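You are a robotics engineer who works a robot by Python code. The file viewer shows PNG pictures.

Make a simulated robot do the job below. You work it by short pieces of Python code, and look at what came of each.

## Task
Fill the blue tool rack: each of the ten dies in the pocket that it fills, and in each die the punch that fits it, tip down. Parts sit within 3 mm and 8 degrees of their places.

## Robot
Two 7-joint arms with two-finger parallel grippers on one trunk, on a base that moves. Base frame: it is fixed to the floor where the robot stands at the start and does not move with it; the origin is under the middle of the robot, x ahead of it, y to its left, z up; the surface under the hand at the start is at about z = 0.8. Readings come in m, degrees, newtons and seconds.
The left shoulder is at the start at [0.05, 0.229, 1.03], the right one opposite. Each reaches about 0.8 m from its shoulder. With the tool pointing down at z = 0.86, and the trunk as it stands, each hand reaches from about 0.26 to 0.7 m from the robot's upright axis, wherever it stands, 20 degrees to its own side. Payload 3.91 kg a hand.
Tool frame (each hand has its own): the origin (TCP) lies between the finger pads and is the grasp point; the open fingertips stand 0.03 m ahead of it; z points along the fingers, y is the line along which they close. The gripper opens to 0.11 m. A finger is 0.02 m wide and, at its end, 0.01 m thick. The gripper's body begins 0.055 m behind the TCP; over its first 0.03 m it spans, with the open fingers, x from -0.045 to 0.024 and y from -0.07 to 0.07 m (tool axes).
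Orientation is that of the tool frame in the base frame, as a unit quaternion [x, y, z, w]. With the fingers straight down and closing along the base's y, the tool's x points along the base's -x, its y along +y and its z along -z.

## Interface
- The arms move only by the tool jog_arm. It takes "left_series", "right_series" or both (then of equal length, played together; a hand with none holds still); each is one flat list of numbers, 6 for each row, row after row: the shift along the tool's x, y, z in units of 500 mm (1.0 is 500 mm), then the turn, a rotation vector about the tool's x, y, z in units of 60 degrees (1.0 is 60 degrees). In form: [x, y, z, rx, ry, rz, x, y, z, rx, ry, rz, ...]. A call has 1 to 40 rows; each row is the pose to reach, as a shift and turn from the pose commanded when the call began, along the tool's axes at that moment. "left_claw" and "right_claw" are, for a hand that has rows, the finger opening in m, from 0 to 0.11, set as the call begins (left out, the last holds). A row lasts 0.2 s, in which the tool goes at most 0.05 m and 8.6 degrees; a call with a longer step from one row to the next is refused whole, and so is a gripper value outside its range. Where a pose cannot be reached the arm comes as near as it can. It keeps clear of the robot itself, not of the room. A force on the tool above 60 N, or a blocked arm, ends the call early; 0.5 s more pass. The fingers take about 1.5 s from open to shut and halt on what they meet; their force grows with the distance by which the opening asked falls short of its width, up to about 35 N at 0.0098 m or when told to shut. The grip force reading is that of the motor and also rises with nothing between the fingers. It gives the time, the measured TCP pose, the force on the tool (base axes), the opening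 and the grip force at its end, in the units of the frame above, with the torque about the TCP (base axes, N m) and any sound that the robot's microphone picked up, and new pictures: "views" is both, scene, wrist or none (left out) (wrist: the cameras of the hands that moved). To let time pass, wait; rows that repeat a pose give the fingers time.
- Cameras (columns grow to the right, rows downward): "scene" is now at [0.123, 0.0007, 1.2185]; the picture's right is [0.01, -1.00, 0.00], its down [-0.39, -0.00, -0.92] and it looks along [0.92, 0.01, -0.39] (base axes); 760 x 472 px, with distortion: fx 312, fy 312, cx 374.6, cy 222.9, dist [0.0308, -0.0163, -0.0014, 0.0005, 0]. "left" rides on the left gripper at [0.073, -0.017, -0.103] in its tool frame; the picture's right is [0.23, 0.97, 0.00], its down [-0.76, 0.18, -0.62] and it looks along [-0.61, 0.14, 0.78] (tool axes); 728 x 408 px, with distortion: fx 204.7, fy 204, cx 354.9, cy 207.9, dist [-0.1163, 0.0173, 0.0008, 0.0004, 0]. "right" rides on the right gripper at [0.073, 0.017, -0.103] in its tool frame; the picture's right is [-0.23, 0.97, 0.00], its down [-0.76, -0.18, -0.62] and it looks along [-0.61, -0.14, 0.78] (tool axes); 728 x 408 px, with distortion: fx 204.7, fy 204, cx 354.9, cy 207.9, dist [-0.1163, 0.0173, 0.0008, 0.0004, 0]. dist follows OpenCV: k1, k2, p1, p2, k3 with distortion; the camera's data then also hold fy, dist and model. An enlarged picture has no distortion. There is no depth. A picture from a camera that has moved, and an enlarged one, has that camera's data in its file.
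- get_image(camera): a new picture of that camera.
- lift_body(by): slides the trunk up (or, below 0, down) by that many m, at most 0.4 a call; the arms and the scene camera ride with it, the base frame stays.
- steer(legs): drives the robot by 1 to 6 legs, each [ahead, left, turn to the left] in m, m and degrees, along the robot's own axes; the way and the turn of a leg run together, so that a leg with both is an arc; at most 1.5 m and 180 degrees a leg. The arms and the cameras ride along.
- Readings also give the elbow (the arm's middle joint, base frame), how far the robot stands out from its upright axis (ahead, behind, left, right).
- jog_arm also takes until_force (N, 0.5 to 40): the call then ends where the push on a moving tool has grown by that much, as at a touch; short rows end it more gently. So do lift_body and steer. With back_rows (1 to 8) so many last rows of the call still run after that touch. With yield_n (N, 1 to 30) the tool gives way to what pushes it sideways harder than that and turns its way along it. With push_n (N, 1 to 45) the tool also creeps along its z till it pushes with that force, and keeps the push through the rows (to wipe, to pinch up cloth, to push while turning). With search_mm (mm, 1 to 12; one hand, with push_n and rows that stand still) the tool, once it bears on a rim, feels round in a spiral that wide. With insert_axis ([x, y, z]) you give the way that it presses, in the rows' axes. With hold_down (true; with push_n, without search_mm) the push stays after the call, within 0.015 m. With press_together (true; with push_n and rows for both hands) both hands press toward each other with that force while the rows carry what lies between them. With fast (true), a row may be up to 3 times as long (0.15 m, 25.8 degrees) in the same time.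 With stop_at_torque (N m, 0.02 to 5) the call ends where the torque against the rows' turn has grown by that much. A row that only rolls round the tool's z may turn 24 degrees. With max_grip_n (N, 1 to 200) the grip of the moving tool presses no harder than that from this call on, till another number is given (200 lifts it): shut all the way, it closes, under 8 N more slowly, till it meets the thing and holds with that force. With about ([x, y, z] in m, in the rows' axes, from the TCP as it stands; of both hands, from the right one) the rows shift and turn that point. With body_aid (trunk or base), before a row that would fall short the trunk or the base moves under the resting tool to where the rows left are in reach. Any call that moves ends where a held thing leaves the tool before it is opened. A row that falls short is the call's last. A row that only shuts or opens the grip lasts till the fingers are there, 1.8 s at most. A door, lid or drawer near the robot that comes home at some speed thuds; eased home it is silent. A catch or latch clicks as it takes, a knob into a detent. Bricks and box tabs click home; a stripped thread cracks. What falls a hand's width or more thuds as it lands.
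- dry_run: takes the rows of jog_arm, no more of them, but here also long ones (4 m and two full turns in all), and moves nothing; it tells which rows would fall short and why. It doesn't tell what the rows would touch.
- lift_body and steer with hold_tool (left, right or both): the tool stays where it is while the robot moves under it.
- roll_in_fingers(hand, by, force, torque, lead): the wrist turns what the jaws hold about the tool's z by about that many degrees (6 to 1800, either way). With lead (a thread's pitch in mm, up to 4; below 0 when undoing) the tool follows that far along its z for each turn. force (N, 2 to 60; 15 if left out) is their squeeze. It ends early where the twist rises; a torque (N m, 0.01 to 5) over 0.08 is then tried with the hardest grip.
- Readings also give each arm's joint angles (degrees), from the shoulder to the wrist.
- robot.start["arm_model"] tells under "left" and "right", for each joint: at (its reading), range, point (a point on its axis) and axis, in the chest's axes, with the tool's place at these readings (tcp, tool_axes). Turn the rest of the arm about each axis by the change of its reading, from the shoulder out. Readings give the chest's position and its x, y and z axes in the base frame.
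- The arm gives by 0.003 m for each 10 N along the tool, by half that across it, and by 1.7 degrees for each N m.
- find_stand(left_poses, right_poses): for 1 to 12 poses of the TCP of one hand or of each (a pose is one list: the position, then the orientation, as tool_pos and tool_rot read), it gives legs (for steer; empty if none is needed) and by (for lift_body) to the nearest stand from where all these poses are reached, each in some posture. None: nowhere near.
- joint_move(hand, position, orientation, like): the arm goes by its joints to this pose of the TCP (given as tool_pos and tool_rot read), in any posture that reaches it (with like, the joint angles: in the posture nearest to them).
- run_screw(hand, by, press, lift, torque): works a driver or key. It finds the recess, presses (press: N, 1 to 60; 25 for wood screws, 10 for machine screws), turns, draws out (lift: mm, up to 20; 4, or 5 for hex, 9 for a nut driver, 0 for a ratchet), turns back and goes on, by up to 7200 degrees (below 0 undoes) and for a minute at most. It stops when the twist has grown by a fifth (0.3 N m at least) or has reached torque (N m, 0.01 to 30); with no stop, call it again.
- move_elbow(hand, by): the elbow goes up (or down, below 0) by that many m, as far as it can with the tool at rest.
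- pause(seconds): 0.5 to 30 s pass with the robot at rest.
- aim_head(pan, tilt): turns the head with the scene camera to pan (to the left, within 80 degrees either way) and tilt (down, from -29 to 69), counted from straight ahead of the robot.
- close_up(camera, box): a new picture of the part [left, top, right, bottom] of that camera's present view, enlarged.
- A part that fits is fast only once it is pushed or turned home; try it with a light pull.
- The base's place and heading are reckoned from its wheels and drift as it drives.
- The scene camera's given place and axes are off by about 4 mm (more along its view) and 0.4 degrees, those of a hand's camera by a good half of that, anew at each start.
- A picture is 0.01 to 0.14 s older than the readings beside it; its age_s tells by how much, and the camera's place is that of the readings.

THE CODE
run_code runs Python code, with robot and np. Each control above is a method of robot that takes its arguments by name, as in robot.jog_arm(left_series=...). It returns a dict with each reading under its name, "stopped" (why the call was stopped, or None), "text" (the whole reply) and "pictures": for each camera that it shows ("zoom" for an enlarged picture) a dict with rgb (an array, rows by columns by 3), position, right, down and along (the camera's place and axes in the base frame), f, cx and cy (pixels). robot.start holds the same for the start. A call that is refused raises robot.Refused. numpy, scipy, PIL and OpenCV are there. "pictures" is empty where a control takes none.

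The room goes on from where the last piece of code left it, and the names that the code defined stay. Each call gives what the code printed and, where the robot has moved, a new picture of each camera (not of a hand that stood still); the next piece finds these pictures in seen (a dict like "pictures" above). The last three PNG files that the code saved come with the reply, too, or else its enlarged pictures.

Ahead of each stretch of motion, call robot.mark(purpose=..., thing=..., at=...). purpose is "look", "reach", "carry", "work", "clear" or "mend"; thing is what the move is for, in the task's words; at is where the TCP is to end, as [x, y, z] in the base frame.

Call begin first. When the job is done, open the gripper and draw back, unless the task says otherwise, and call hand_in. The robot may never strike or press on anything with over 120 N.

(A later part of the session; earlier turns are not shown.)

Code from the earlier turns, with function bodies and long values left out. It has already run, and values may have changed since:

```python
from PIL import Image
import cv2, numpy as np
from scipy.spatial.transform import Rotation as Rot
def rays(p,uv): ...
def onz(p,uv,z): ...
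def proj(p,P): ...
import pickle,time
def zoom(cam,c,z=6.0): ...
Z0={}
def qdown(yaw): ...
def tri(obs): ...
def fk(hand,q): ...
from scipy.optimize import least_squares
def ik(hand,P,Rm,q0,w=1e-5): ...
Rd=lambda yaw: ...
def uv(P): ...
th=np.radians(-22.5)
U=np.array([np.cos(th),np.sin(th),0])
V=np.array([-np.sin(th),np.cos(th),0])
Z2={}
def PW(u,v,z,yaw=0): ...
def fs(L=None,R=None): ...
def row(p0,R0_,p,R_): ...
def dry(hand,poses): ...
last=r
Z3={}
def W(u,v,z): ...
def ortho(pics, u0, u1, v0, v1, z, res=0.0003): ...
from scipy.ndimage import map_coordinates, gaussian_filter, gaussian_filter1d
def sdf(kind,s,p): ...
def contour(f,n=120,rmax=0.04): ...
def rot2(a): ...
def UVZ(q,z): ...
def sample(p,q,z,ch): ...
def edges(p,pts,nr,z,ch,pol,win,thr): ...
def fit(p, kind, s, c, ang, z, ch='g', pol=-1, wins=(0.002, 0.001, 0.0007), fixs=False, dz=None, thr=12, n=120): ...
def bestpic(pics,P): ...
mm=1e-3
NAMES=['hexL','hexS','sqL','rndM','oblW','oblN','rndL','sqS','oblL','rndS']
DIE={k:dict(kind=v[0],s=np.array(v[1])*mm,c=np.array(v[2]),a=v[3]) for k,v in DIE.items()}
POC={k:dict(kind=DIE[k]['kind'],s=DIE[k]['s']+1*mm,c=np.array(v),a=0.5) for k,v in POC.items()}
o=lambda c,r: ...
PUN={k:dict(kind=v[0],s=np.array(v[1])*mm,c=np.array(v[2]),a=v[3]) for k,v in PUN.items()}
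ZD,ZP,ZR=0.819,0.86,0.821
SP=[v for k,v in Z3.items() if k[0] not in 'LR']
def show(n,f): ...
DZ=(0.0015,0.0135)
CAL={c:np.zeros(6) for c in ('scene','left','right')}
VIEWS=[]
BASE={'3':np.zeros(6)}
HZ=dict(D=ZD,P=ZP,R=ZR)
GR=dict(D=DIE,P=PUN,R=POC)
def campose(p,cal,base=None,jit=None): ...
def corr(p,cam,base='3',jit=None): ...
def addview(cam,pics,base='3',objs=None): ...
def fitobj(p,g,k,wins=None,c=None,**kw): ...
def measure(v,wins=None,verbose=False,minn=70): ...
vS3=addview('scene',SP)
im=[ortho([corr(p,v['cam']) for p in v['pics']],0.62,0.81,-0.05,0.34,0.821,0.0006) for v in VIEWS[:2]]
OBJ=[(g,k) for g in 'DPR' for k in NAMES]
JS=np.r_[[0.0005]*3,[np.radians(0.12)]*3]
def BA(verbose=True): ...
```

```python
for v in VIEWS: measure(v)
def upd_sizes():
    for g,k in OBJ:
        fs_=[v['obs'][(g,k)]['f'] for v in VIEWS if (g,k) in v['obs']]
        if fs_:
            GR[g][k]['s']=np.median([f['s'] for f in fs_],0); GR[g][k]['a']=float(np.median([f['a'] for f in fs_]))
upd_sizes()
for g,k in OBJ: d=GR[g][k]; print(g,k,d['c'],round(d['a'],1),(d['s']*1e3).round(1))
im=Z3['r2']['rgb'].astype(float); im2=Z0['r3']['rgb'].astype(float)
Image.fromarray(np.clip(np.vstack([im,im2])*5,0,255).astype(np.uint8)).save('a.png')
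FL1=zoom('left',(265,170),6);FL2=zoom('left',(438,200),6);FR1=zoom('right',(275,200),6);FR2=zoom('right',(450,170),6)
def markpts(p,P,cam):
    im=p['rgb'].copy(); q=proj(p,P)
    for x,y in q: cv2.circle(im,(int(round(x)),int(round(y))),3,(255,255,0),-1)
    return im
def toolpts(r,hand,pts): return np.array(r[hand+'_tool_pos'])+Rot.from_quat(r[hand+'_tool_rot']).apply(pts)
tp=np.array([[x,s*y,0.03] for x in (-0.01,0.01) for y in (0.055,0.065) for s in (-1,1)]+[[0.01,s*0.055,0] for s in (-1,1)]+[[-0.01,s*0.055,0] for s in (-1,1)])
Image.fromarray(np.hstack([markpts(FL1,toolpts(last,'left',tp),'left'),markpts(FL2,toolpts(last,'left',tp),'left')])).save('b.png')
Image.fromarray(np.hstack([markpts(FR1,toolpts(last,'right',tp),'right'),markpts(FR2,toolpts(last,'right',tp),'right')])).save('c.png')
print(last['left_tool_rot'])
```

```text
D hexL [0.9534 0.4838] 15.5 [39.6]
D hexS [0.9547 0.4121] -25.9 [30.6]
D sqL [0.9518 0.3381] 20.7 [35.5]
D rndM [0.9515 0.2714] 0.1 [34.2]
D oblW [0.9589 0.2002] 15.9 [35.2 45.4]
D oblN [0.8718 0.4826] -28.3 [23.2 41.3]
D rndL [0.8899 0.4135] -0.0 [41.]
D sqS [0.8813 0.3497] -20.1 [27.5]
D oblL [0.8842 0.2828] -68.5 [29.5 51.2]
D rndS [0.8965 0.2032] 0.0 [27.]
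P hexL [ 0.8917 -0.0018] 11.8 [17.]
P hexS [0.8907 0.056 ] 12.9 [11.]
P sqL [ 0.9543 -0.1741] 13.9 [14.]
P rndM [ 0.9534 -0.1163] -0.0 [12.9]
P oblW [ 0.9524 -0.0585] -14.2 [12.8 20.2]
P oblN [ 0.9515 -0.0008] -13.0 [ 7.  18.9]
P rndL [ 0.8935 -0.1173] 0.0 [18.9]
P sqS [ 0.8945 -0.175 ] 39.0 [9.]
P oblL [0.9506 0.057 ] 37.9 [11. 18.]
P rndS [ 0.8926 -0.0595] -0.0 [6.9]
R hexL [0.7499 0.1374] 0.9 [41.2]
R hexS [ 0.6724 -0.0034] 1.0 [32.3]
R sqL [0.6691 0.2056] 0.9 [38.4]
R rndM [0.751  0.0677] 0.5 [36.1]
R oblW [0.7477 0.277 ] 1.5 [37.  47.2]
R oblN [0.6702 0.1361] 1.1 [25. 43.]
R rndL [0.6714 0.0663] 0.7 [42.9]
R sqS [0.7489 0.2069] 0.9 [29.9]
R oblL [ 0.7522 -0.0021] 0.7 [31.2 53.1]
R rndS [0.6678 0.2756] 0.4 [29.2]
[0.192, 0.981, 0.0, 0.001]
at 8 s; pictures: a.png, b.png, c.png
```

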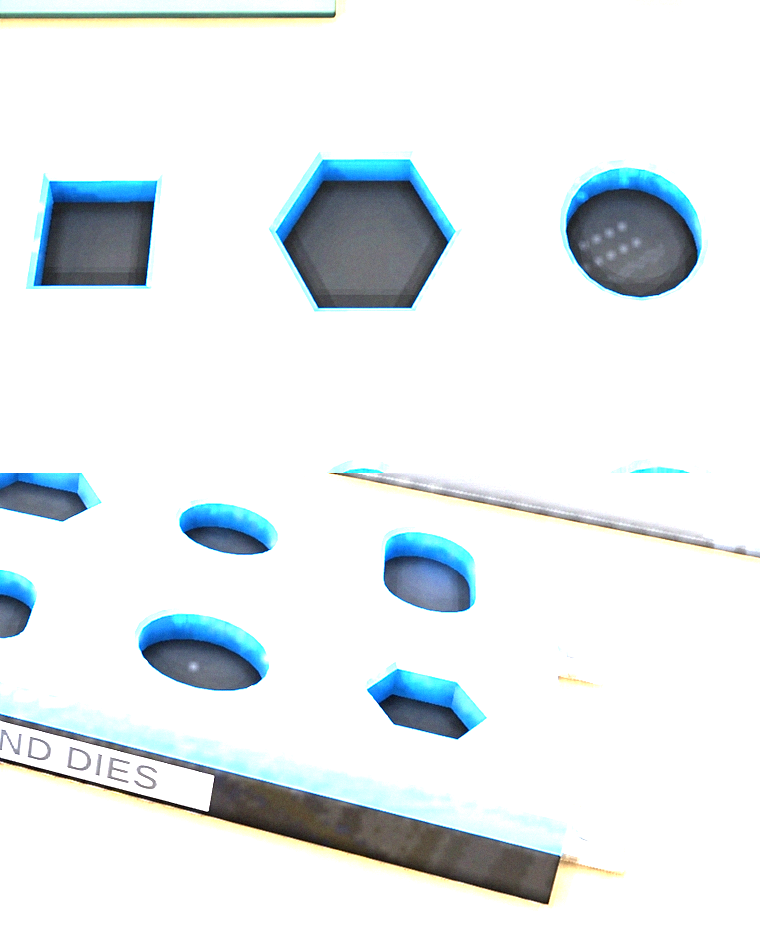

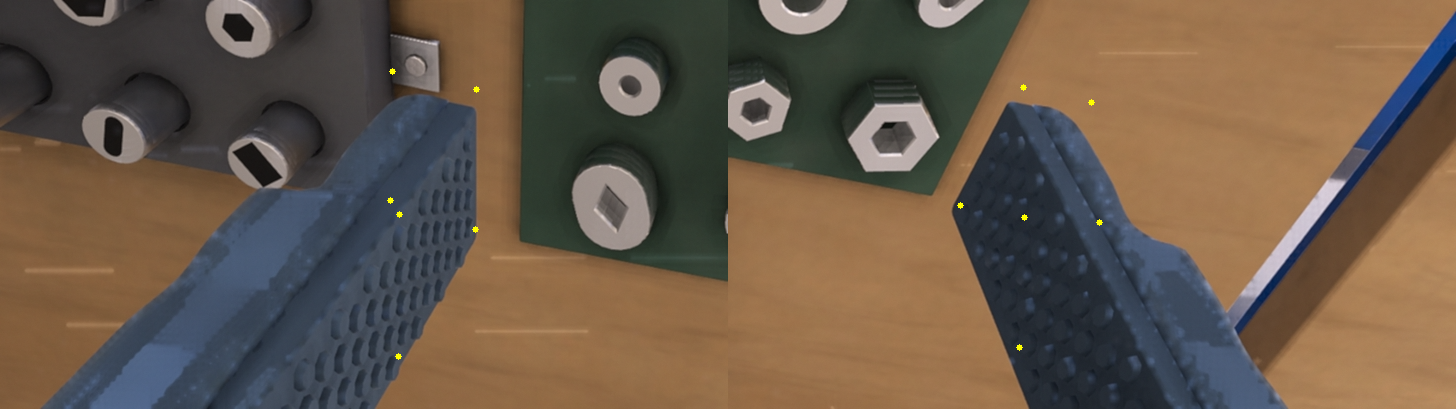

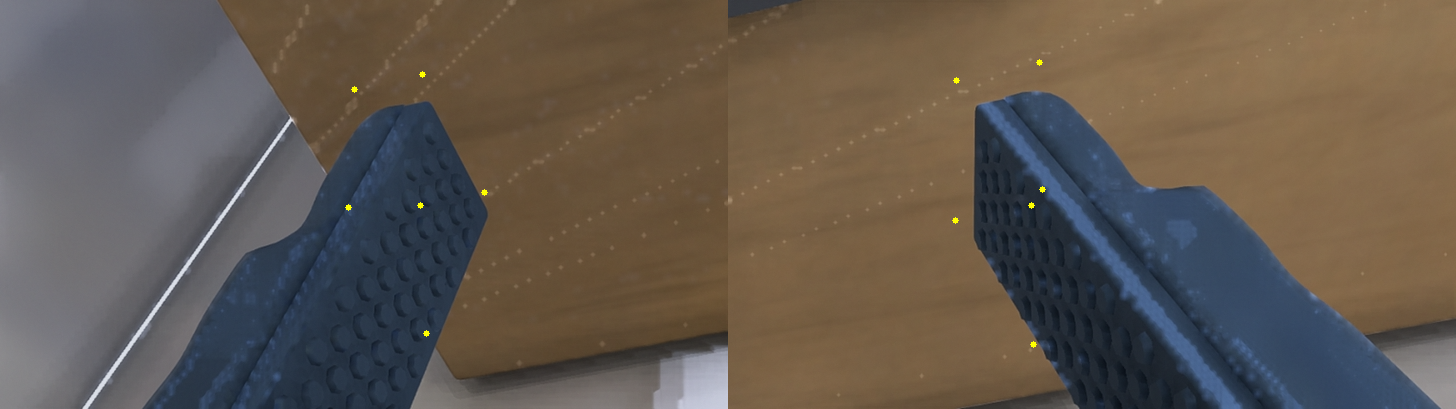

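```python
FING=[]
def addf(hand,p,px,pt,r):
    Rt=Rot.from_quat(r[hand+'_tool_rot']); FING.append((hand,p,np.array([(px[0]-p['cx'])/p['f'],(px[1]-p['cy'])/p['f']]),np.array(pt),np.array(r[hand+'_tool_pos']),Rt))
for hand,p,px,pt in [('left',FL1,(476,108),(1,-1)),('left',FL1,(476,237),(-1,-1)),('left',FL2,(279,101),(1,1)),('left',FL2,(224,210),(-1,1)),
                     ('right',FR1,(430,100),(1,-1)),('right',FR1,(488,213),(-1,-1)),('right',FR2,(248,105),(1,1)),('right',FR2,(246,241),(-1,1))]:
    addf(hand,p,px,pt,last)
FP=np.array([0.01,0.055,0.03])
EXTRA=[]
def BA(verbose=True,nshow=6):
    global FP
    cams=['scene','left','right']; bases=[b for b in BASE if b!='3']
    sig=dict(scene=np.r_[0.004,0.004,0.006,[np.radians(0.4)]*3],left=np.r_[0.0025,0.0025,0.004,[np.radians(0.25)]*3]); sig['right']=sig['left']
    bs=np.r_[0.01,0.01,0.001,0.001,0.001,0.02]
    x0=np.r_[np.ravel([GR[g][k]['c'] for g,k in OBJ]),[HZ[g] for g in 'DPR'],np.ravel([CAL[c] for c in cams]),FP,np.ravel([BASE[b] for b in bases]),np.ravel([v['jit'] for v in VIEWS])]
    idx={o:i for i,o in enumerate(OBJ)}; gi=np.repeat([0,1,2],10); nb=len(bases)
    pre=[(np.array([idx[o] for o in v['obs']],int),np.array([v['obs'][o]['n'] for o in v['obs']]).reshape(-1,2)) for v in VIEWS]
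    def res(x,split=False):
        C=x[:60].reshape(30,2); X=C[:,:1]*U+C[:,1:]*V; X[:,2]=x[60:63][gi]
        cal=dict(zip(cams,x[63:81].reshape(3,6))); fp=x[81:84]; B=dict(zip(bases,x[84:84+6*nb].reshape(-1,6))); B['3']=None
        J=x[84+6*nb:].reshape(-1,6); out=[]
        for v,(ii,nn),j in zip(VIEWS,pre,J):
            o,M=campose(v['pics'][0],cal[v['cam']],B[v['base']],j)
            Y=(X[ii]-o)@M; e=(Y[:,:2]/Y[:,2:]-nn)*Y[:,2:]*Y[:,2:]/np.linalg.norm(Y,axis=1)[:,None]
            out.append((e/np.array([0.00025,0.00012,0.0002])[gi[ii]][:,None]).ravel())
        fe=[]
        for hand,p,n,pt,tp,Rt in FING:
            o,M=campose(p,cal[hand]); Y=(tp+Rt.apply(fp*np.r_[pt,1])-o)@M; fe+=list((Y[:2]/Y[2]-n)*Y[2]/0.0003)
        if split: return out,np.array(fe)
        out=[np.sign(e)*np.sqrt(4*np.log1p(e*e/4)) for e in out]
        return np.concatenate(out+[fe,(fp-[0.01,0.055,0.03])/[0.001,0.0004,0.001]]+[cal[c]/sig[c] for c in cams]+[B[b]/bs for b in bases]+[(J/JS).ravel(),(x[:63]-x0[:63])/0.05])
    so=least_squares(res,x0,x_scale=1e-3,max_nfev=15); x=so.x
    for i,(g,k) in enumerate(OBJ): GR[g][k]['c']=x[2*i:2*i+2].copy()
    for i,g in enumerate('DPR'): HZ[g]=float(x[60+i])
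    for i,c in enumerate(cams): CAL[c]=x[63+6*i:69+6*i].copy()
    FP=x[81:84].copy()
    for i,b in enumerate(bases): BASE[b]=x[84+6*i:90+6*i].copy()
    for v,j in zip(VIEWS,x[84+6*nb:].reshape(-1,6)): v['jit']=j.copy()
    if verbose:
        sd=np.sqrt(np.diag(np.linalg.inv(so.jac.T@so.jac))); E,fe=res(x,True)
        print('z',{g:round(z,4) for g,z in HZ.items()},'sd',(sd[60:63]*1e3).round(1),'xy sd',(sd[:2]*1e3).round(1),'fp',FP,'ferms',round(float(np.sqrt(np.mean(fe**2))),2))
        for i,c in enumerate(cams): print(c,(CAL[c][:3]*1e3).round(1),np.degrees(CAL[c][3:]).round(2),'sd',(sd[63+6*i:66+6*i]*1e3).round(1))
        for v,e in list(zip(VIEWS,E))[-nshow:]: print(v['cam'],v['base'],len(v['obs']),'rms',round(float(np.sqrt(np.mean(e**2))),2) if len(e) else None,'jit',(v['jit'][:3]*1e3).round(1),np.degrees(v['jit'][3:]).round(2))
t0=time.time(); BA(); print(time.time()-t0)
PLAN=[('rndM',20,20),('oblW',15.9,0.9),('sqL',20.7,0.9),('hexL',45.5,30.9),('rndL',45,45),('hexS',64.1,90.9),('sqS',69.9,90.9),('rndS',100,100),('oblL',111.5,180.9),('oblN',151.7,180.9)]
def clearance(c,psi,opening,others,thick=0.012):
    xs=np.linspace(-0.0105,0.0105,8); P=np.array([[x,s*(opening/2+y)] for x in xs for y in (0,thick/2,thick) for s in (-1,1)])@rot2(psi).T+c
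    return min([(float(sdf(d['kind'],d['s'],(P-d['c'])@rot2(d['a'])).min()),k) for k,d in others.items()],default=None)
rem=dict(DIE); placed={}
for k,p1,p2 in PLAN:
    d=rem.pop(k); print(k,clearance(d['c'],p1,d['s'][0]+0.016,rem),clearance(POC[k]['c'],p2,d['s'][0]+0.016,placed)); placed[k]=POC[k]
```

```text
z {'D': 0.8263, 'P': 0.8676, 'R': 0.8305} sd [1.6 1.6 1.6] xy sd [1.2 1. ] fp [0.0095 0.0551 0.0297] ferms 0.39
scene [ 0.8 -0.5 -1. ] [ 0.07  0.34 -0.34] sd [0.8 1.1 1.1]
left [ 1.  -1.1 -2.9] [-0.08 -0.08  0.07] sd [0.3 0.6 1.2]
right [-0.8 -3.   2. ] [ 0.1  -0.27 -0.  ] sd [0.3 0.6 1.2]
scene 3 29 rms 0.56 jit [ 0.1 -0.2 -0.2] [-0.02  0.01  0.01]
left 3 30 rms 0.71 jit [-0.  -0.1  0.1] [-0.01 -0.05  0.01]
right 3 19 rms 0.25 jit [-0.   0.3  0.2] [-0.03  0.06 -0.05]
scene 2 29 rms 0.92 jit [-0.1  0.2  0.2] [-0.02  0.   -0.02]
left 2 27 rms 1.08 jit [-0.3  0.1 -0.3] [ 0.02  0.09 -0.08]
right 2 23 rms 0.45 jit [ 0.4 -0.3 -0. ] [ 0.02 -0.11 -0.03]
1.076124668121338
rndM (0.007661619344588453, 'sqL') None
oblW (0.035718181460296164, 'rndS') (0.1546076838060259, 'rndM')
sqL (0.019415478513086407, 'hexS') (0.05407695501120039, 'oblW')
hexL (0.021702352903812512, 'hexS') (0.014139781141678652, 'rndM')
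rndL (0.019532501095110937, 'oblN') (0.031346124649076504, 'rndM')
hexS (0.052114998530527326, 'oblN') (0.04241868956636919, 'rndL')
sqS (0.028963055211537372, 'oblL') (0.027299248636352906, 'sqL')
rndS (0.04746077065317006, 'oblL') (0.02225596811572158, 'oblW')
oblL (0.16544003686924996, 'oblN') (0.01736881147271061, 'rndM')
oblN None (0.01707179775815186, 'rndL')
at 8 s; pictures: none, as the robot has not moved
```

```python
THD=np.degrees(th)
def Rpsi(psi): return Rot.from_euler('z',THD+psi,degrees=True)*Rot.from_quat([0,1,0,0])
PSI={'left':0.,'right':0.}
def state(hand,r=None):
    r=r or last
    p=np.array(r[hand+'_tool_pos']); R_=Rot.from_quat(r[hand+'_tool_rot']); y=R_.apply([0,1,0])
    psi=np.degrees(np.arctan2(-(y@U),y@V)); psi=(psi-PSI[hand]+180)%360-180+PSI[hand]
    return np.r_[uv(p)[0],psi],p,R_
def dense(wp,blend):
    wp=[np.array(w,float) for w in wp]; out=[wp[0]]
    for i in range(1,len(wp)):
        if i<len(wp)-1:
            a,b,c=wp[i-1:i+2]; la=np.linalg.norm((b-a)[:3]); lc=np.linalg.norm((c-b)[:3])
            bi,bo=blend[i-1]
            fa=min(bi/max(la,1e-6),1.0 if i==1 else 0.5); fc=min(bo/max(lc,1e-6),1.0 if i==len(wp)-2 else 0.5)
            s=b+(a-b)*fa; e=b+(c-b)*fc; p=out[-1]
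            out+=[p+(s-p)*t for t in np.linspace(0,1,30)[1:]]
            out+=[(1-t)**2*s+2*t*(1-t)*b+t*t*e for t in np.linspace(0,1,40)[1:]]
        else:
            p=out[-1]; out+=[p+(wp[i]-p)*t for t in np.linspace(0,1,30)[1:]]
    return np.array(out)
def timed(D,vmax=0.045,wmax=8.1,v0=0.010,acc=0.014):
    ds=np.linalg.norm(np.diff(D[:,:3],axis=0),axis=1); dw=abs(np.diff(D[:,3])); s=np.r_[0,np.cumsum(ds)]
    sm=(s[1:]+s[:-1])/2; vv=np.minimum(vmax,np.sqrt(v0**2+2*acc*np.minimum(sm,s[-1]-sm)))
    T=np.r_[0,np.cumsum(np.maximum(ds/vv,dw/wmax)+1e-9)]; N=max(1,int(np.ceil(T[-1])))
    return np.array([[np.interp(t,T,D[:,j]) for j in range(4)] for t in np.linspace(0,T[-1],N+1)[1:]])
def series(hand,Q):
    s0,p0,R0_=state(hand); out=[]
    for q in Q: out+=row(p0,R0_,W(*q[:3]),Rpsi(q[3]))
    return [float(x) for x in out]
def jog(hand,Q,claw=None,raw=None,**kw):
    global last
    if claw is not None: kw[hand+'_claw']=float(claw)
    r=robot.jog_arm(**{hand+'_series':raw if raw is not None else series(hand,Q)},**kw); last=r
    if raw is None: PSI[hand]=Q[-1][3]
    s=state(hand)[0]; R_=state(hand)[2]; F=np.array(r[hand+'_force']); zt=R_.apply([0,0,1])
    print('t',r['t'],hand,s[:3].round(4),'psi',round(s[3],1),'tilt',np.degrees([zt@U,zt@V]).round(1),'F',uv(F)[0].round(1),'w',r[hand+'_width'],'g',r[hand+'_gripper_force'],'stop:',r['stopped'],[l for l in r['text'].split('\n') if 'sound' in l.lower() or 'short' in l.lower()])
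    return r
def go(hand,wps,blend=None,claw=None,vmax=0.045,**kw):
    s0=state(hand)[0]; blend=blend or [(0.03,0.03)]*(len(wps)-1)
    Q=timed(dense([s0]+list(wps),blend),vmax); assert len(Q)<=40,len(Q)
    return jog(hand,Q,claw,**kw)
def grip(hand,claw,**kw): return jog(hand,None,claw,raw=[0.]*6,**kw)
def mark(purpose,thing,q): robot.mark(purpose=purpose,thing=thing,at=[float(x) for x in W(*q[:3])])
DN=dict(hexL='large hexagonal',hexS='small hexagonal',sqL='large square',rndM='medium round',oblW='wide oblong',oblN='narrow oblong',rndL='large round',sqS='small square',oblL='long oblong',rndS='small round')
print(state('left')[0],state('right')[0])
k='rndM'; c=DIE[k]['c']; psi=35
hov=[c[0],c[1],HZ['D']+0.03+0.025,psi]
print(clearance(c,psi,0.050,{n:d for n,d in DIE.items() if n!=k}))
mark('reach',DN[k]+' die',[c[0],c[1],HZ['D']+0.022])
r=go('left',[[c[0],c[1],0.96,psi],hov],blend=[(0.15,0.06)],claw=0.050)
print(r['text'])
```

```text
[0.7588 0.2894 1.2037 0.3523] [ 0.8933 -0.1347  1.1876  0.3523]
(0.006325086531481797, 'sqL')
t 11.0 left [0.9511 0.2726 0.88  ] psi 34.9 tilt [-0.3 -0. ] F [-0.4 -0.4  0.5] w 0.0495 g 0.0 stop: None []
t: 11.0
left_tool_pos: [0.983, -0.1121, 0.88]
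left_tool_rot: [-0.108, 0.994, 0.001, -0.002]
left_force: [-0.5, -0.2, 0.5]
left_torque: [-0.03, 0.04, 0.02]
left_width: 0.0495
left_gripper_force: 0.0
left_joint angles: [91.8, 20.6, -105.6, 63.7, -81.5, 77.5, -103.6]
left_elbow: [0.8382, 0.1428, 1.1342]
right_tool_pos: [0.7738, -0.4663, 1.1879]
right_tool_rot: [0.192, 0.981, 0.0, 0.0]
right_force: [0.1, 0.7, -0.1]
right_torque: [0.02, 0.0, 0.03]
right_width: 0.1101
right_gripper_force: 0.2
right_joint angles: [116.6, 36.9, -87.3, 66.8, -76.8, 115.3, -146.6]
right_elbow: [0.5047, -0.5002, 1.2455]
left joints allow a turn about the tool's z of: [60.0, -280.0]
trunk travel left (down, up): [-0.349, 0.154]
robot x, y, heading: [0.3911, -0.0247, -22.4]
stands out: [0.63, 0.295, 0.391, 0.461]
chest position: [0.3952, -0.0244, 1.1288]
chest axes: [[0.9265, -0.3762, 0.0], [0.3762, 0.9265, 0.0001], [-0.0001, 0.0, 1.0]]
head pan, tilt: [0.0, 37.9]
at 11 s; pictures: scene, left
```

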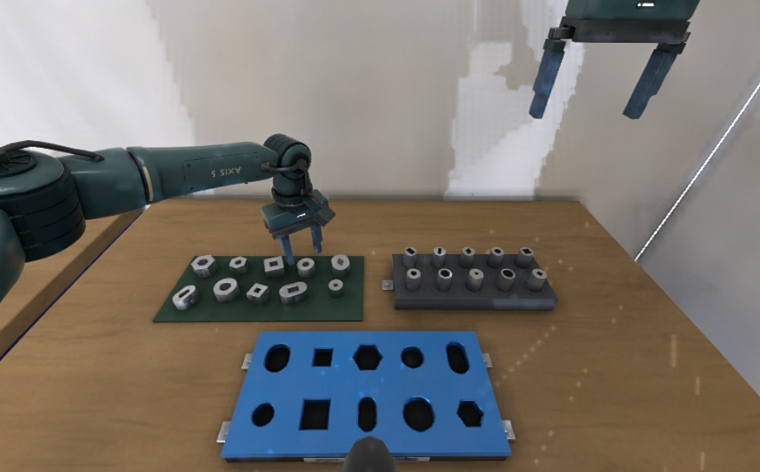

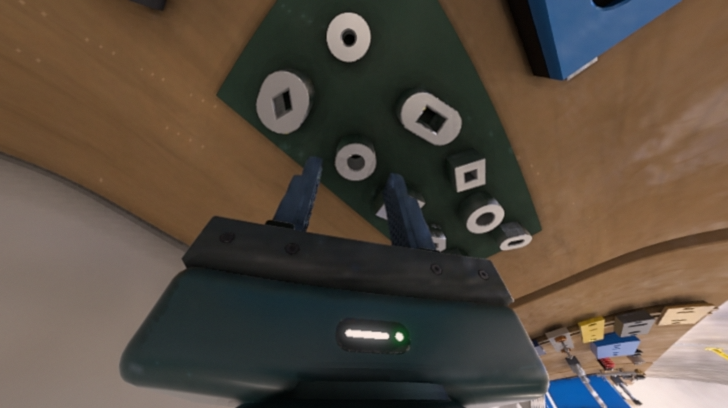

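```python
def look(hand,objs,z=4.0,verbose=True,wins=None,minn=70):
    full=robot.get_image(camera=hand)['pictures'][hand]; fc=corr(full,hand); pics=[]; use=[]
    for g,k in objs:
        X=UVZ(GR[g][k]['c'],HZ[g]); dd=X-fc['position']
        if dd@fc['along']/np.linalg.norm(dd)<0.5: continue
        q=proj(fc,X)[0]
        if not(25<q[0]<703 and 12<q[1]<260): continue
        pics.append(zoom(hand,q,z)); use.append((g,k))
    if not pics: return None
    v=addview(hand,pics,objs=use); measure(v,wins=wins,verbose=verbose,minn=minn); return v
def overlay(p,fits,fn):
    im=p['rgb'].copy()
    for f in fits:
        for x,y in proj(p,UVZ(f['E'],f['z'])): cv2.circle(im,(int(round(x)),int(round(y))),1,(255,0,0),-1)
    if fn: Image.fromarray(im).save(fn)
    return im
v=look('left',[('D',k) for k in NAMES],wins=(0.003,0.0015,0.0008))
BA(nshow=1); measure(v,verbose=True)
p=corr(v['pics'][v['objs'].index(('D','rndM'))],'left','3',v['jit']); overlay(p,[v['obs'][('D','rndM')]['f']],'a.png')
print(DIE['rndM'])
```

```text
D hexS [-0.6  0.5] -0.8 [1.] 45 BAD
D sqL [-0.9  1.1] 0.5 [0.5] 53 BAD
D rndM [-0.8  0.8] 0.0 [0.1] 118 
D oblW [-0.7  0.7] 0.3 [ 0.4 -0.3] 99 
D oblN [-1.1  2.4] -0.7 [0.2 0.3] 100 
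D rndL [-1.1  1.9] 0.0 [0.5] 107 
D sqS [-1.   1.3] -0.2 [-0.] 119 
D oblL [-1.  1.] -0.2 [ 0.4 -0.1] 113 
D rndS [-1.1  0.5] -0.0 [0.2] 120 
z {'D': 0.8273, 'P': 0.8685, 'R': 0.8315} sd [1.4 1.3 1.4] xy sd [0.8 0.7] fp [0.0096 0.0552 0.0298] ferms 0.39
scene [ 0.9 -0.9 -1.4] [ 0.06  0.32 -0.35] sd [0.7 1.1 1. ]
left [ 1.  -1.1 -3.4] [-0.06 -0.07  0.05] sd [0.3 0.6 1.1]
right [-0.8 -2.9  1.5] [ 0.13 -0.27 -0.02] sd [0.3 0.6 1.1]
left 3 7 rms 0.2 jit [ 0.1 -0.2 -0.2] [-0.07 -0.01 -0.  ]
D hexS [ 0.2 -1.2] -0.7 [0.9] 44 BAD
D sqL [-0.2 -0.1] 0.8 [0.3] 52 BAD
D rndM [-0. -0.] 0.0 [-0.1] 119 
D oblW [0.  0.1] 0.3 [ 0.3 -0.5] 96 
D oblN [0.1 0.1] -0.7 [-0. -0.] 99 
D rndL [-0.1  0.1] 0.1 [0.2] 110 
D sqS [ 0. -0.] -0.2 [-0.2] 119 
D oblL [-0.  0.] -0.1 [ 0.2 -0.5] 114 
D rndS [-0.1 -0. ] 0.0 [0.1] 120 
{'kind': 'c', 's': array([0.0342]), 'c': array([0.9503, 0.2718]), 'a': 0.1432630793459069}
at 11 s; pictures: a.png
```

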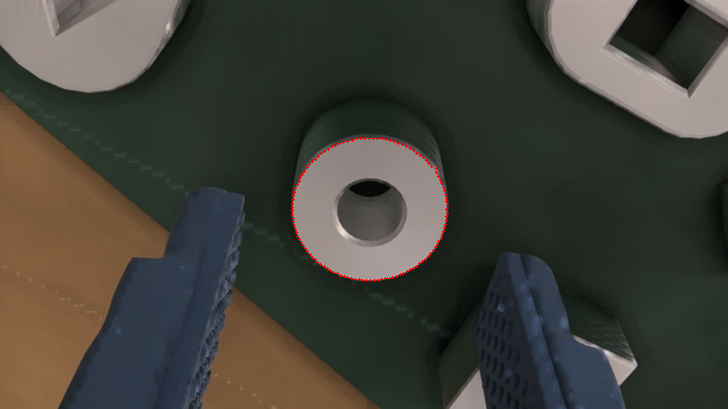

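```python
GD=0.008
c=DIE[k]['c']
r=go('left',[[c[0],c[1],HZ['D']+0.03-GD,35]],vmax=0.015)
r=grip('left',0.023)
print(r['text'])
HP=zoom('left',(355,185),4); Image.fromarray(HP['rgb']).save('a.png')
```

```text
t 11.9 left [0.9504 0.2728 0.8508] psi 35.0 tilt [ 0.3 -0.1] F [ 0.1  0.2 -0.1] w 0.0495 g 0.1 stop: None []
t 12.6 left [0.9502 0.2729 0.8508] psi 35.0 tilt [ 0.3 -0.1] F [0.7 0.8 0.2] w 0.0336 g 34.9 stop: None []
t: 12.6
left_tool_pos: [0.9823, -0.1115, 0.8508]
left_tool_rot: [-0.109, 0.994, -0.002, 0.002]
left_force: [1.0, 0.5, 0.2]
left_mean force: [0.01, 0.18, 0.37]
left_torque: [0.03, -0.02, 0.01]
left_width: 0.0336
left_gripper_force: 34.9
left_joint angles: [89.0, 20.2, -106.4, 63.0, -83.3, 74.4, -103.3]
left_elbow: [0.835, 0.138, 1.1197]
right_tool_pos: [0.7738, -0.4662, 1.1879]
right_tool_rot: [0.192, 0.981, 0.0, 0.0]
right_force: [-0.4, -0.4, 0.4]
right_mean force: [-0.1, 0.08, 0.19]
right_torque: [0.03, -0.01, -0.01]
right_width: 0.1101
right_gripper_force: 0.0
right_joint angles: [116.6, 36.9, -87.3, 66.8, -76.8, 115.3, -146.6]
right_elbow: [0.5047, -0.5002, 1.2455]
left joints allow a turn about the tool's z of: [60.0, -280.0]
trunk travel left (down, up): [-0.349, 0.154]
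robot x, y, heading: [0.3911, -0.0247, -22.4]
stands out: [0.628, 0.295, 0.389, 0.461]
chest position: [0.3953, -0.0243, 1.1288]
chest axes: [[0.9265, -0.3762, 0.0], [0.3762, 0.9265, -0.0001], [0.0, 0.0001, 1.0]]
head pan, tilt: [0.0, 37.9]
at 13 s; pictures: scene, left, a.png
```

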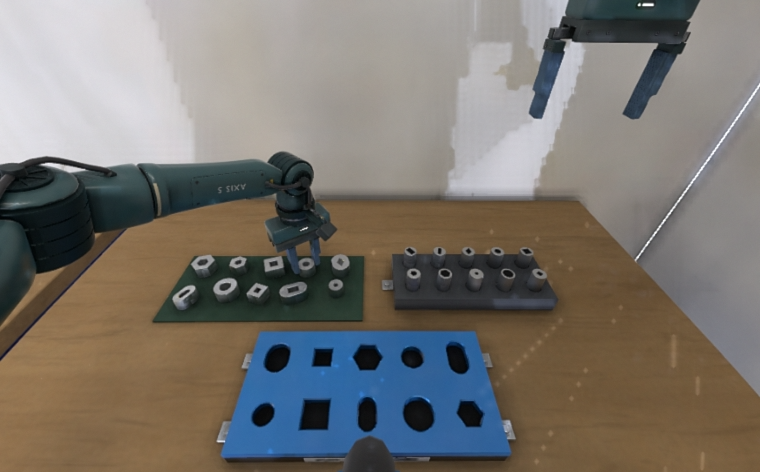

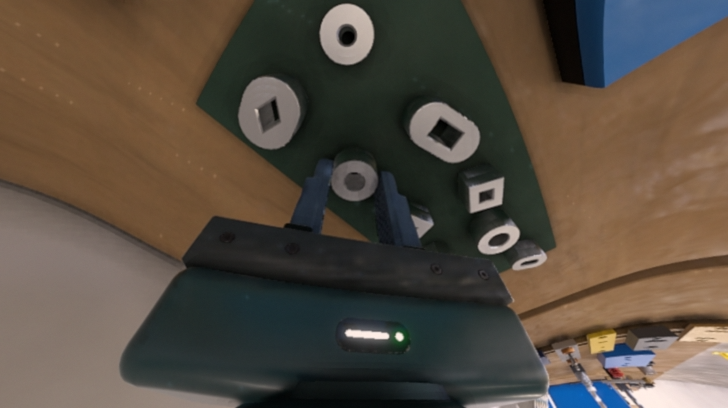

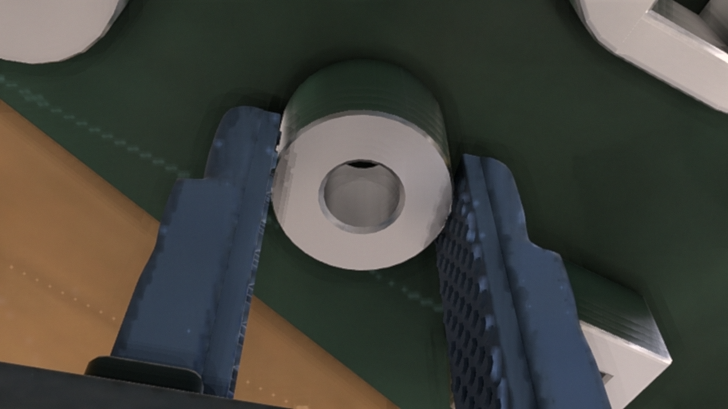

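```python
def toolpose(hand): s,p,R_=state(hand); return p,R_
def held(hand,g,k,tz,guess=(0,0),ang=None,z=4.5,fn=None):
    # outline of the held part's top face, at tool depth tz; returns its offset in tool axes and its angle against the hand
    p0,R_=toolpose(hand); s=state(hand)[0]; X=p0+R_.apply([guess[0],guess[1],tz]); d=GR[g][k]
    full=robot.get_image(camera=hand)['pictures'][hand]
    p=corr(zoom(hand,proj(corr(full,hand),X)[0],z),hand); q=uv(X)[0]
    f=fit(p,d['kind'],d['s'],q[:2],s[3]+ang,q[2],pol=-1 if g=='D' else 1,wins=(0.002,0.001,0.0007),thr=8)
    off=R_.inv().apply(UVZ(f['c'],q[2])-p0)
    print(' held',k,'off',(off*1e3).round(1),'rel angle',round(f['a']-s[3],1),'ds',((f['s']-d['s'])*1e3).round(2),'n',f['n'])
    im=overlay(p,[f],fn)
    return dict(off=off,ang=f['a']-s[3],f=f,p=p,im=im)
v=look('left',[('D',n) for n in NAMES if n!=k],verbose=False); BA(nshow=1)
tz=state('left')[0][2]-HZ['D']
H=held('left','D',k,tz,ang=0)
s=state('left')[0]; pc=POC[k]['c']; DH=0.025
zc=HZ['R']+0.011+0.014+DH+tz   # carrying height: die's foot clears seated dies by 14 mm
zh=HZ['R']+0.012+DH+tz
print(zc,zh)
psi=35; o=uv(Rpsi(psi).apply(H['off']))[0]
mark('carry',DN[k]+' die',[pc[0],pc[1],HZ['R']-0.014+DH+tz])
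r=go('left',[[s[0],s[1],zc+0.012,s[3]],[pc[0]-o[0],pc[1]-o[1],zc+0.012,psi],[pc[0]-o[0],pc[1]-o[1],zh,psi]],blend=[(0.02,0.04),(0.04,0.02)])
print('target',pc-o[:2],zh)
```

```text
z {'D': 0.828, 'P': 0.8691, 'R': 0.8321} sd [1.3 1.3 1.3] xy sd [0.7 0.6] fp [0.0096 0.0553 0.0298] ferms 0.42
scene [ 0.8 -1.1 -1.4] [ 0.07  0.33 -0.35] sd [0.7 1.  1. ]
left [ 1.1 -1.1 -3.5] [-0.07 -0.08  0.04] sd [0.3 0.6 1.1]
right [-0.7 -2.9  1.3] [ 0.11 -0.28 -0.01] sd [0.3 0.6 1.1]
left 3 5 rms 0.25 jit [-0.3 -0.  -0.6] [-0.08  0.07 -0.01]
 held rndM off [-0.5 -1.6 22.8] rel angle 0.0 ds [0.12] n 109
0.9049169846593669 0.8919169846593669
t 15.0 left [0.748  0.067  0.8908] psi 35.0 tilt [-0.2  0. ] F [-0.4  0.4 -1.3] w 0.0336 g 35.0 stop: None []
target [0.7477 0.0689] 0.8919169846593669
at 15 s; pictures: scene, left, 140_zoom.png, 141_zoom.png, 143_zoom.png
```

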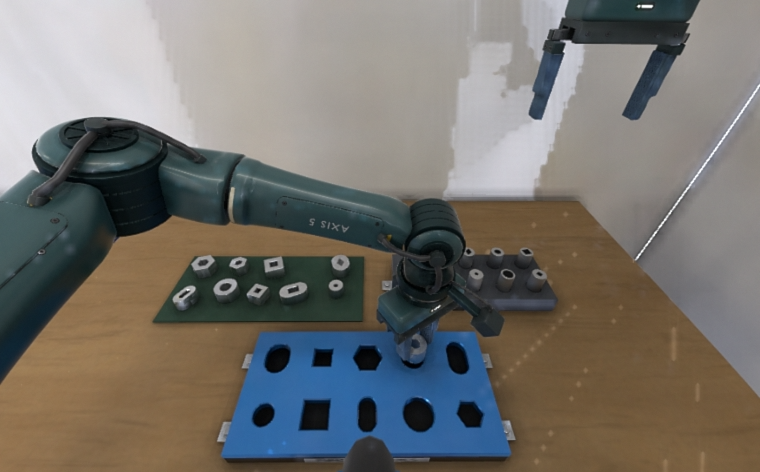

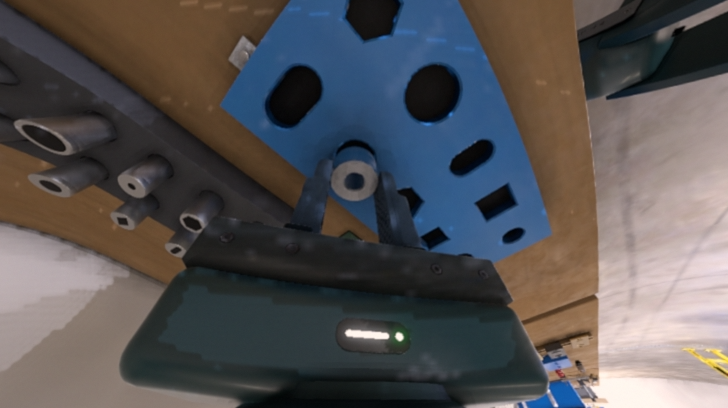

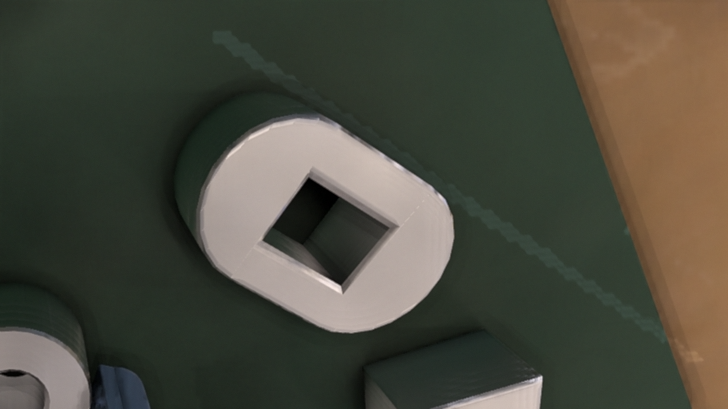

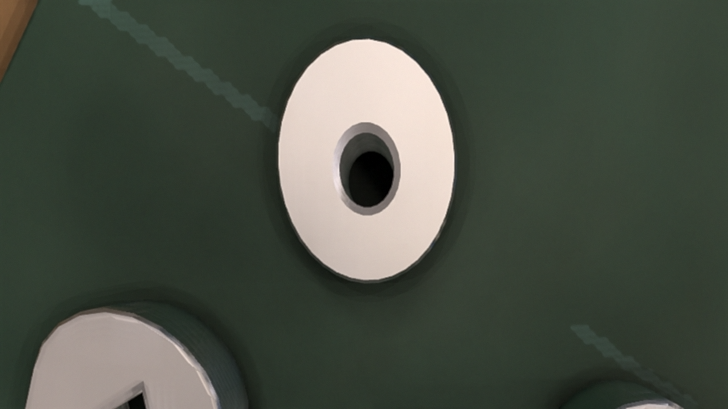

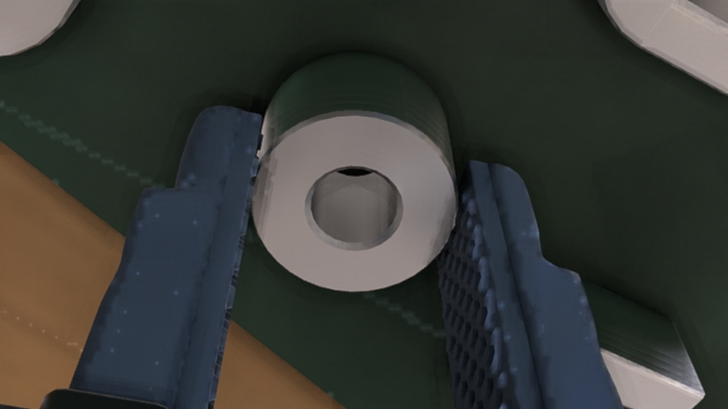

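```python
v=look('left',[('R',n) for n in NAMES if n!=k]+[('P',n) for n in ('rndS','oblW','rndM','rndL')],z=3.5,wins=(0.003,0.0015,0.0008)); BA(nshow=1); measure(v,verbose=True)
H2=held('left','D',k,tz,guess=H['off'][:2],ang=0,fn='a.png')
print(POC[k]['c'],H2['f']['c'])
G=np.array([POC[n]['c'] for n in ['oblW','sqS','hexL','rndM','oblL','rndS','sqL','oblN','rndL','hexS']]); print(G)
```

```text
R hexL [1.5 0.3] -0.4 [1.4] 55 BAD
R sqL [-1.2  1.3] 1.4 [0.5] 80 
R oblN [0.4 0.4] -0.4 [0.9 0.3] 115 
R rndL [0.4 0.4] 0.2 [0.2] 109 
R sqS [-0.1  1.1] 0.2 [0.3] 96 
R oblL [0.9 0.1] 0.4 [-0.3 -0.2] 112 
R rndS [0.4 1. ] 0.0 [0.7] 71 
P rndS [0.9 0.4] 0.0 [0.] 120 
P oblW [0.6 0.4] 0.0 [0.1 0.1] 120 
z {'D': 0.8281, 'P': 0.8692, 'R': 0.8322} sd [1.2 1.2 1.2] xy sd [0.7 0.6] fp [0.0096 0.0553 0.0298] ferms 0.42
scene [ 0.8 -1.3 -1.3] [ 0.06  0.33 -0.35] sd [0.7 1.  1. ]
left [ 1.1 -1.1 -3.5] [-0.07 -0.1   0.04] sd [0.3 0.6 1. ]
right [-0.7 -2.9  1.3] [ 0.11 -0.29 -0.02] sd [0.3 0.6 1.1]
left 3 8 rms 1.76 jit [-0.3  0.1 -0.1] [-0.03  0.02 -0.06]
R hexL [ 1.1 -0.2] -0.4 [1.3] 55 BAD
R sqL [-1.3  0.7] 1.4 [0.4] 78 
R oblN [0.1 0. ] -0.5 [0.9 0.2] 116 
R rndL [0.  0.1] 0.0 [0.2] 111 
R sqS [-0.   0.3] 0.8 [0.] 108 
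R oblL [ 0.3 -0.1] 0.3 [-0.4 -0.3] 115 
R rndS [0.2 0.1] -0.0 [0.7] 71 
P rndS [0.1 0. ] -0.0 [0.] 120 
P oblW [-0.2 -0. ] -0.1 [0.1 0.1] 120 
 held rndM off [-2.  -0.5 22.8] rel angle 0.0 ds [0.84] n 89
[0.7492 0.0679] [0.7499 0.0678]
[[ 0.7462  0.2777]
 [ 0.7473  0.2072]
 [ 0.7482  0.1378]
 [ 0.7492  0.0679]
 [ 0.7503 -0.0021]
 [ 0.6663  0.2765]
 [ 0.6672  0.2057]
 [ 0.6683  0.1366]
 [ 0.6693  0.0667]
 [ 0.6702 -0.0032]]
at 15 s; pictures: a.png
```

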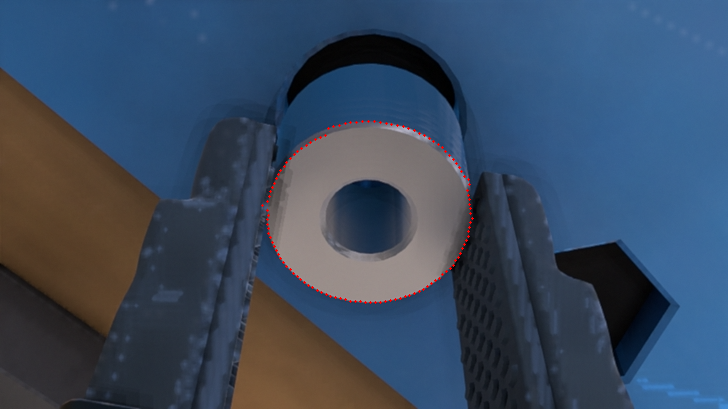

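```python
def camM(p):
    M=np.array([p['right'],p['down'],p['along']],float).T; a,_,b=np.linalg.svd(M); return a@b
MOUNT={}
for hand in ('left','right'):
    p=robot.start['pictures'][hand]; Rt=Rot.from_quat(robot.start[hand+'_tool_rot'])
    MOUNT[hand]=(Rt.inv().apply(p['position']-np.array(robot.start[hand+'_tool_pos'])),Rt.inv().as_matrix()@camM(p)); print(hand,MOUNT[hand])
def tcp_from(p,hand):
    Rt=camM(p)@MOUNT[hand][1].T; return np.array(p['position'])-Rt@MOUNT[hand][0],Rot.from_matrix(Rt)
for vv in VIEWS:
    if vv['cam']=='left' and vv['base']=='3':
        P,R_=tcp_from(vv['pics'][0],'left'); zt=R_.apply([0,0,1]); y=R_.apply([0,1,0]); print(uv(P)[0],np.degrees([zt@U,zt@V,np.arctan2(-(y@U),y@V)]).round(2))
print(state('left')[0]); print(robot.get_image(camera='left').keys())
```

```text
left (array([ 0.0714, -0.0173, -0.1049]), array([[ 0.2276, -0.7616, -0.6067],
       [ 0.9738,  0.1792,  0.1403],
       [ 0.0019, -0.6227,  0.7824]]))
right (array([ 0.0729,  0.0172, -0.103 ]), array([[-0.2278, -0.7606, -0.6079],
       [ 0.9737, -0.1769, -0.1435],
       [ 0.0016, -0.6246,  0.7809]]))
[0.7575 0.2895 1.2018] [ 0.06 -0.01  0.41]
[0.9499 0.271  0.8782] [-0.26  0.13 34.93]
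[0.9498 0.2704 0.8499] [ 0.26  0.15 34.98]
[0.7484 0.0664 0.8906] [-0.25  0.03 35.02]
[ 0.748   0.067   0.8908 35.0158]
dict_keys(['stopped', 'text', 'taken', 'pictures'])
at 15 s; pictures: none, as the robot has not moved
```

```python
for hand,sg in (('left',1),('right',-1)):
    al=np.array([-0.6073,sg*0.142,0.7817]); al/=np.linalg.norm(al); ri=np.cross(al,[0,0,1.]); ri/=np.linalg.norm(ri); dn=np.cross(al,ri)
    MOUNT[hand]=(np.array([0.0728,-sg*0.017,-0.103]),np.c_[ri,dn,al]); print(MOUNT[hand][1])
FING=[(h,p,n,pt)+tcp_from(p,h) for h,p,n,pt,_,_ in FING]
JS=np.r_[[0.0008]*3,[np.radians(0.15)]*3]
def pose4(hand,P,R_):
    y=R_.apply([0,1,0]); psi=np.degrees(np.arctan2(-(y@U),y@V)); psi=(psi-PSI[hand]+180)%360-180+PSI[hand]
    return np.r_[uv(P)[0],psi]
def state(hand,r=None):
    P,R_=tcp_from(robot.get_image(camera=hand)['pictures'][hand],hand); return pose4(hand,P,R_),P,R_
def vispose(v):
    # tool pose as the view itself tells it
    p=v['pics'][0]; o,M=campose(p,CAL[v['cam']],None,v['jit']); o0,M0=campose(p,CAL[v['cam']]); P,R_=tcp_from(p,v['cam'])
    J=M@M0.T; return o+J@(P-o0),Rot.from_matrix(J)*R_
def held(hand,g,k,tz,guess=(0,0),ang=0,z=4.5,fn=None,fixs=False):
    full=robot.get_image(camera=hand)['pictures'][hand]; p0,R_=tcp_from(full,hand); s=pose4(hand,p0,R_)
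    X=p0+R_.apply([guess[0],guess[1],tz]); d=GR[g][k]
    p=corr(zoom(hand,proj(corr(full,hand),X)[0],z),hand); q=uv(X)[0]
    f=fit(p,d['kind'],d['s'],q[:2],s[3]+ang,q[2],pol=-1 if g=='D' else 1,wins=(0.002,0.001,0.0007),thr=8,fixs=fixs)
    off=R_.inv().apply(UVZ(f['c'],q[2])-p0)
    print(' held',k,'off',(off*1e3).round(1),'rel angle',round(f['a']-s[3],1),'ds',((f['s']-d['s'])*1e3).round(2),'n',f['n'])
    return dict(off=off,ang=f['a']-s[3],f=f,p=p,im=overlay(p,[f],fn))
BA(nshow=3)
for vv in VIEWS[-3:]:
    P,R_=vispose(vv); zt=R_.apply([0,0,1]); print('vis',pose4('left',P,R_),np.degrees([zt@U,zt@V]).round(2),'cam',uv(tcp_from(vv['pics'][0],'left')[0])[0])
P3,R3=tcp_from(VIEWS[-2]['pics'][0],'left'); tz=uv(vispose(VIEWS[-2])[0])[0][2]-HZ['D']; print(tz)
q=uv(P3+R3.apply([0,0,tz]))[0]; p=corr(H['p']|{kk:VIEWS[-2]['pics'][0][kk] for kk in ('position','right','down','along')},'left')
f=fit(p,'c',DIE[k]['s'],q[:2],0,q[2],thr=8); print('at grasp',R3.inv().apply(UVZ(f['c'],q[2])-P3)*1e3,f['s'])
H2=held('left','D',k,tz,fn='a.png')
```

```text
[[ 0.2277 -0.7612 -0.6073]
 [ 0.9737  0.178   0.142 ]
 [-0.     -0.6237  0.7817]]
[[-0.2277 -0.7612 -0.6073]
 [ 0.9737 -0.178  -0.142 ]
 [ 0.     -0.6237  0.7817]]
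z {'D': 0.8277, 'P': 0.869, 'R': 0.832} sd [1.3 1.3 1.3] xy sd [0.8 0.8] fp [0.0095 0.0552 0.0299] ferms 0.38
scene [ 1.4 -1.5 -1.2] [ 0.06  0.29 -0.4 ] sd [0.9 1.1 1.2]
left [ 0.6 -1.3 -3.3] [-0.07 -0.08 -0.04] sd [0.3 0.6 1.1]
right [-1.1 -1.6  1.3] [ 0.1  -0.26 -0.1 ] sd [0.3 0.7 1.1]
left 3 7 rms 0.19 jit [ 0.4 -0.3  0.3] [-0.03 -0.04  0.03]
left 3 5 rms 0.19 jit [-0.3 -0.  -0.6] [-0.05  0.04 -0.  ]
left 3 8 rms 1.66 jit [-0.4 -0.2 -0. ] [-0.04  0.01 -0.08]
vis [ 0.9518  0.2712  0.8804 34.9524] [-0.18 -0.  ] cam [0.9513 0.2714 0.88  ]
vis [ 0.9509  0.2705  0.8511 34.9689] [ 0.28 -0.04] cam [0.9512 0.2708 0.8518]
vis [ 0.7496  0.0663  0.8924 34.9374] [-0.21 -0.13] cam [0.7498 0.0668 0.8924]
0.02337942611096977
at grasp [-0.5456  0.1473 23.3815] [0.0341]
 held rndM off [-0.1  0.2 23.4] rel angle 0.0 ds [0.45] n 92
at 15 s; pictures: a.png
```

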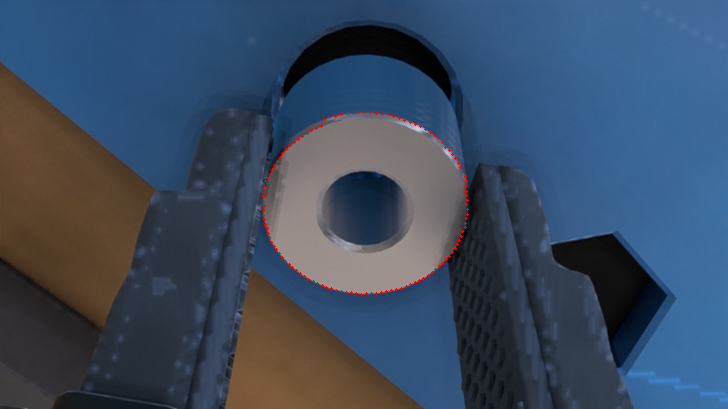

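```python
GRID=['oblW','sqS','hexL','rndM','oblL','rndS','sqL','oblN','rndL','hexS']
def pocket(k):
    G=np.array([POC[n]['c'] for n in GRID]); A=np.array([[1,i//5,i%5] for i in range(10)],float); w=np.ones(10)
    for _ in range(4):
        co=np.linalg.lstsq(A*w[:,None],G*w[:,None],rcond=None)[0]; e=np.linalg.norm(A@co-G,axis=1); w=1/np.sqrt(1+(e/0.0002)**2)
    return (A@co)[GRID.index(k)],np.degrees(np.arctan2(co[2,0],-co[2,1]))
def shift(hand,steps,claw=None,**kw):
    # steps: (du,dv,dz,dpsi) from the present pose
    s0,p0,R0_=state(hand); raw=[]
    for d in steps: raw+=row(p0,R0_,p0+W(*d[:3]),Rot.from_euler('z',d[3],degrees=True)*R0_)
    return jog(hand,None,claw,raw=[float(x) for x in raw],**kw)
def down(hand,d,dz,dpsi=0,first=0.005,step=0.005,**kw):
    n=int(np.ceil((dz-first)/step)); zs=np.linspace(first,dz,n+1)
    return shift(hand,[(d[0],d[1],-z,dpsi) for z in zs],**kw)
P,R_=vispose(VIEWS[-1]); off=np.array([-0.0003,0.00015,tz+DH-0.005]); pc,pa=pocket(k); d=pc-uv(P+R_.apply(off))[0][:2]; print(pc,pa,d*1e3)
r=down('left',d,0.030,until_force=8)
print(r['text'])
v=look('left',[('R',n) for n in NAMES if n!=k]+[('P',n) for n in ('rndS','oblW','rndM','rndL')],z=3.5,verbose=False); BA(nshow=1)
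P,R_=vispose(v); print('vis',pose4('left',P,R_))
H2=held('left','D',k,tz,fn='a.png')
```

```text
[0.7497 0.0672] 0.8985470515042937 [0.1514 0.7502]
t 16.9 left [0.7493 0.0692 0.8676] psi 35.0 tilt [-0.2 -0. ] F [0.1 0.6 0.6] w 0.0336 g 34.8 stop: stopped in row 6 (left hand): the force on the tool changed by as much as was asked; the commanded pose now lies on the row's line, as far along as the tool got []
t: 16.9
left_tool_pos: [0.7181, -0.2233, 0.8673]
left_tool_rot: [-0.109, 0.994, 0.0, -0.001]
left_force: [0.3, 0.5, 0.6]
left_torque: [0.03, -0.05, -0.01]
left_width: 0.0336
left_gripper_force: 34.8
left_joint angles: [93.3, 2.7, -106.7, 94.6, -87.8, 73.2, -54.4]
left_elbow: [0.812, 0.0474, 1.1421]
right_tool_pos: [0.7737, -0.4663, 1.1878]
right_tool_rot: [0.192, 0.981, 0.0, 0.0]
right_force: [0.5, -0.1, 0.8]
right_torque: [0.02, -0.01, 0.01]
right_width: 0.1101
right_gripper_force: 0.1
right_joint angles: [116.5, 37.0, -87.3, 67.0, -76.8, 115.1, -146.5]
right_elbow: [0.5056, -0.5007, 1.2476]
left joints allow a turn about the tool's z of: [110.0, -250.0]
trunk travel left (down, up): [-0.35, 0.153]
robot x, y, heading: [0.3911, -0.0247, -22.4]
stands out: [0.565, 0.295, 0.295, 0.461]
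chest position: [0.3943, -0.0232, 1.1304]
chest axes: [[0.9265, -0.3763, 0.0001], [0.3763, 0.9265, -0.0001], [-0.0001, 0.0001, 1.0]]
head pan, tilt: [0.0, 37.9]
stopped in row 6 (left hand): the force on the tool changed by as much as was asked; the commanded pose now lies on the row's line, as far along as the tool got
z {'D': 0.8282, 'P': 0.8694, 'R': 0.8325} sd [1.3 1.3 1.3] xy sd [0.8 0.8] fp [0.0096 0.0553 0.0299] ferms 0.4
scene [ 1.2 -1.7 -1.3] [ 0.06  0.31 -0.39] sd [0.9 1.1 1.2]
left [ 0.7 -1.3 -3.6] [-0.08 -0.11 -0.03] sd [0.3 0.6 1.1]
right [-1.  -1.6  1.1] [ 0.11 -0.28 -0.09] sd [0.3 0.7 1.1]
left 3 5 rms 0.22 jit [-0.4 -1.1 -0.3] [-0.11 -0.   -0.04]
vis [ 0.7495  0.0678  0.8672 34.9168]
 held rndM off [-0.1  0.1 23.4] rel angle -0.3 ds [0.7] n 89
at 17 s; pictures: scene, left, a.png
```

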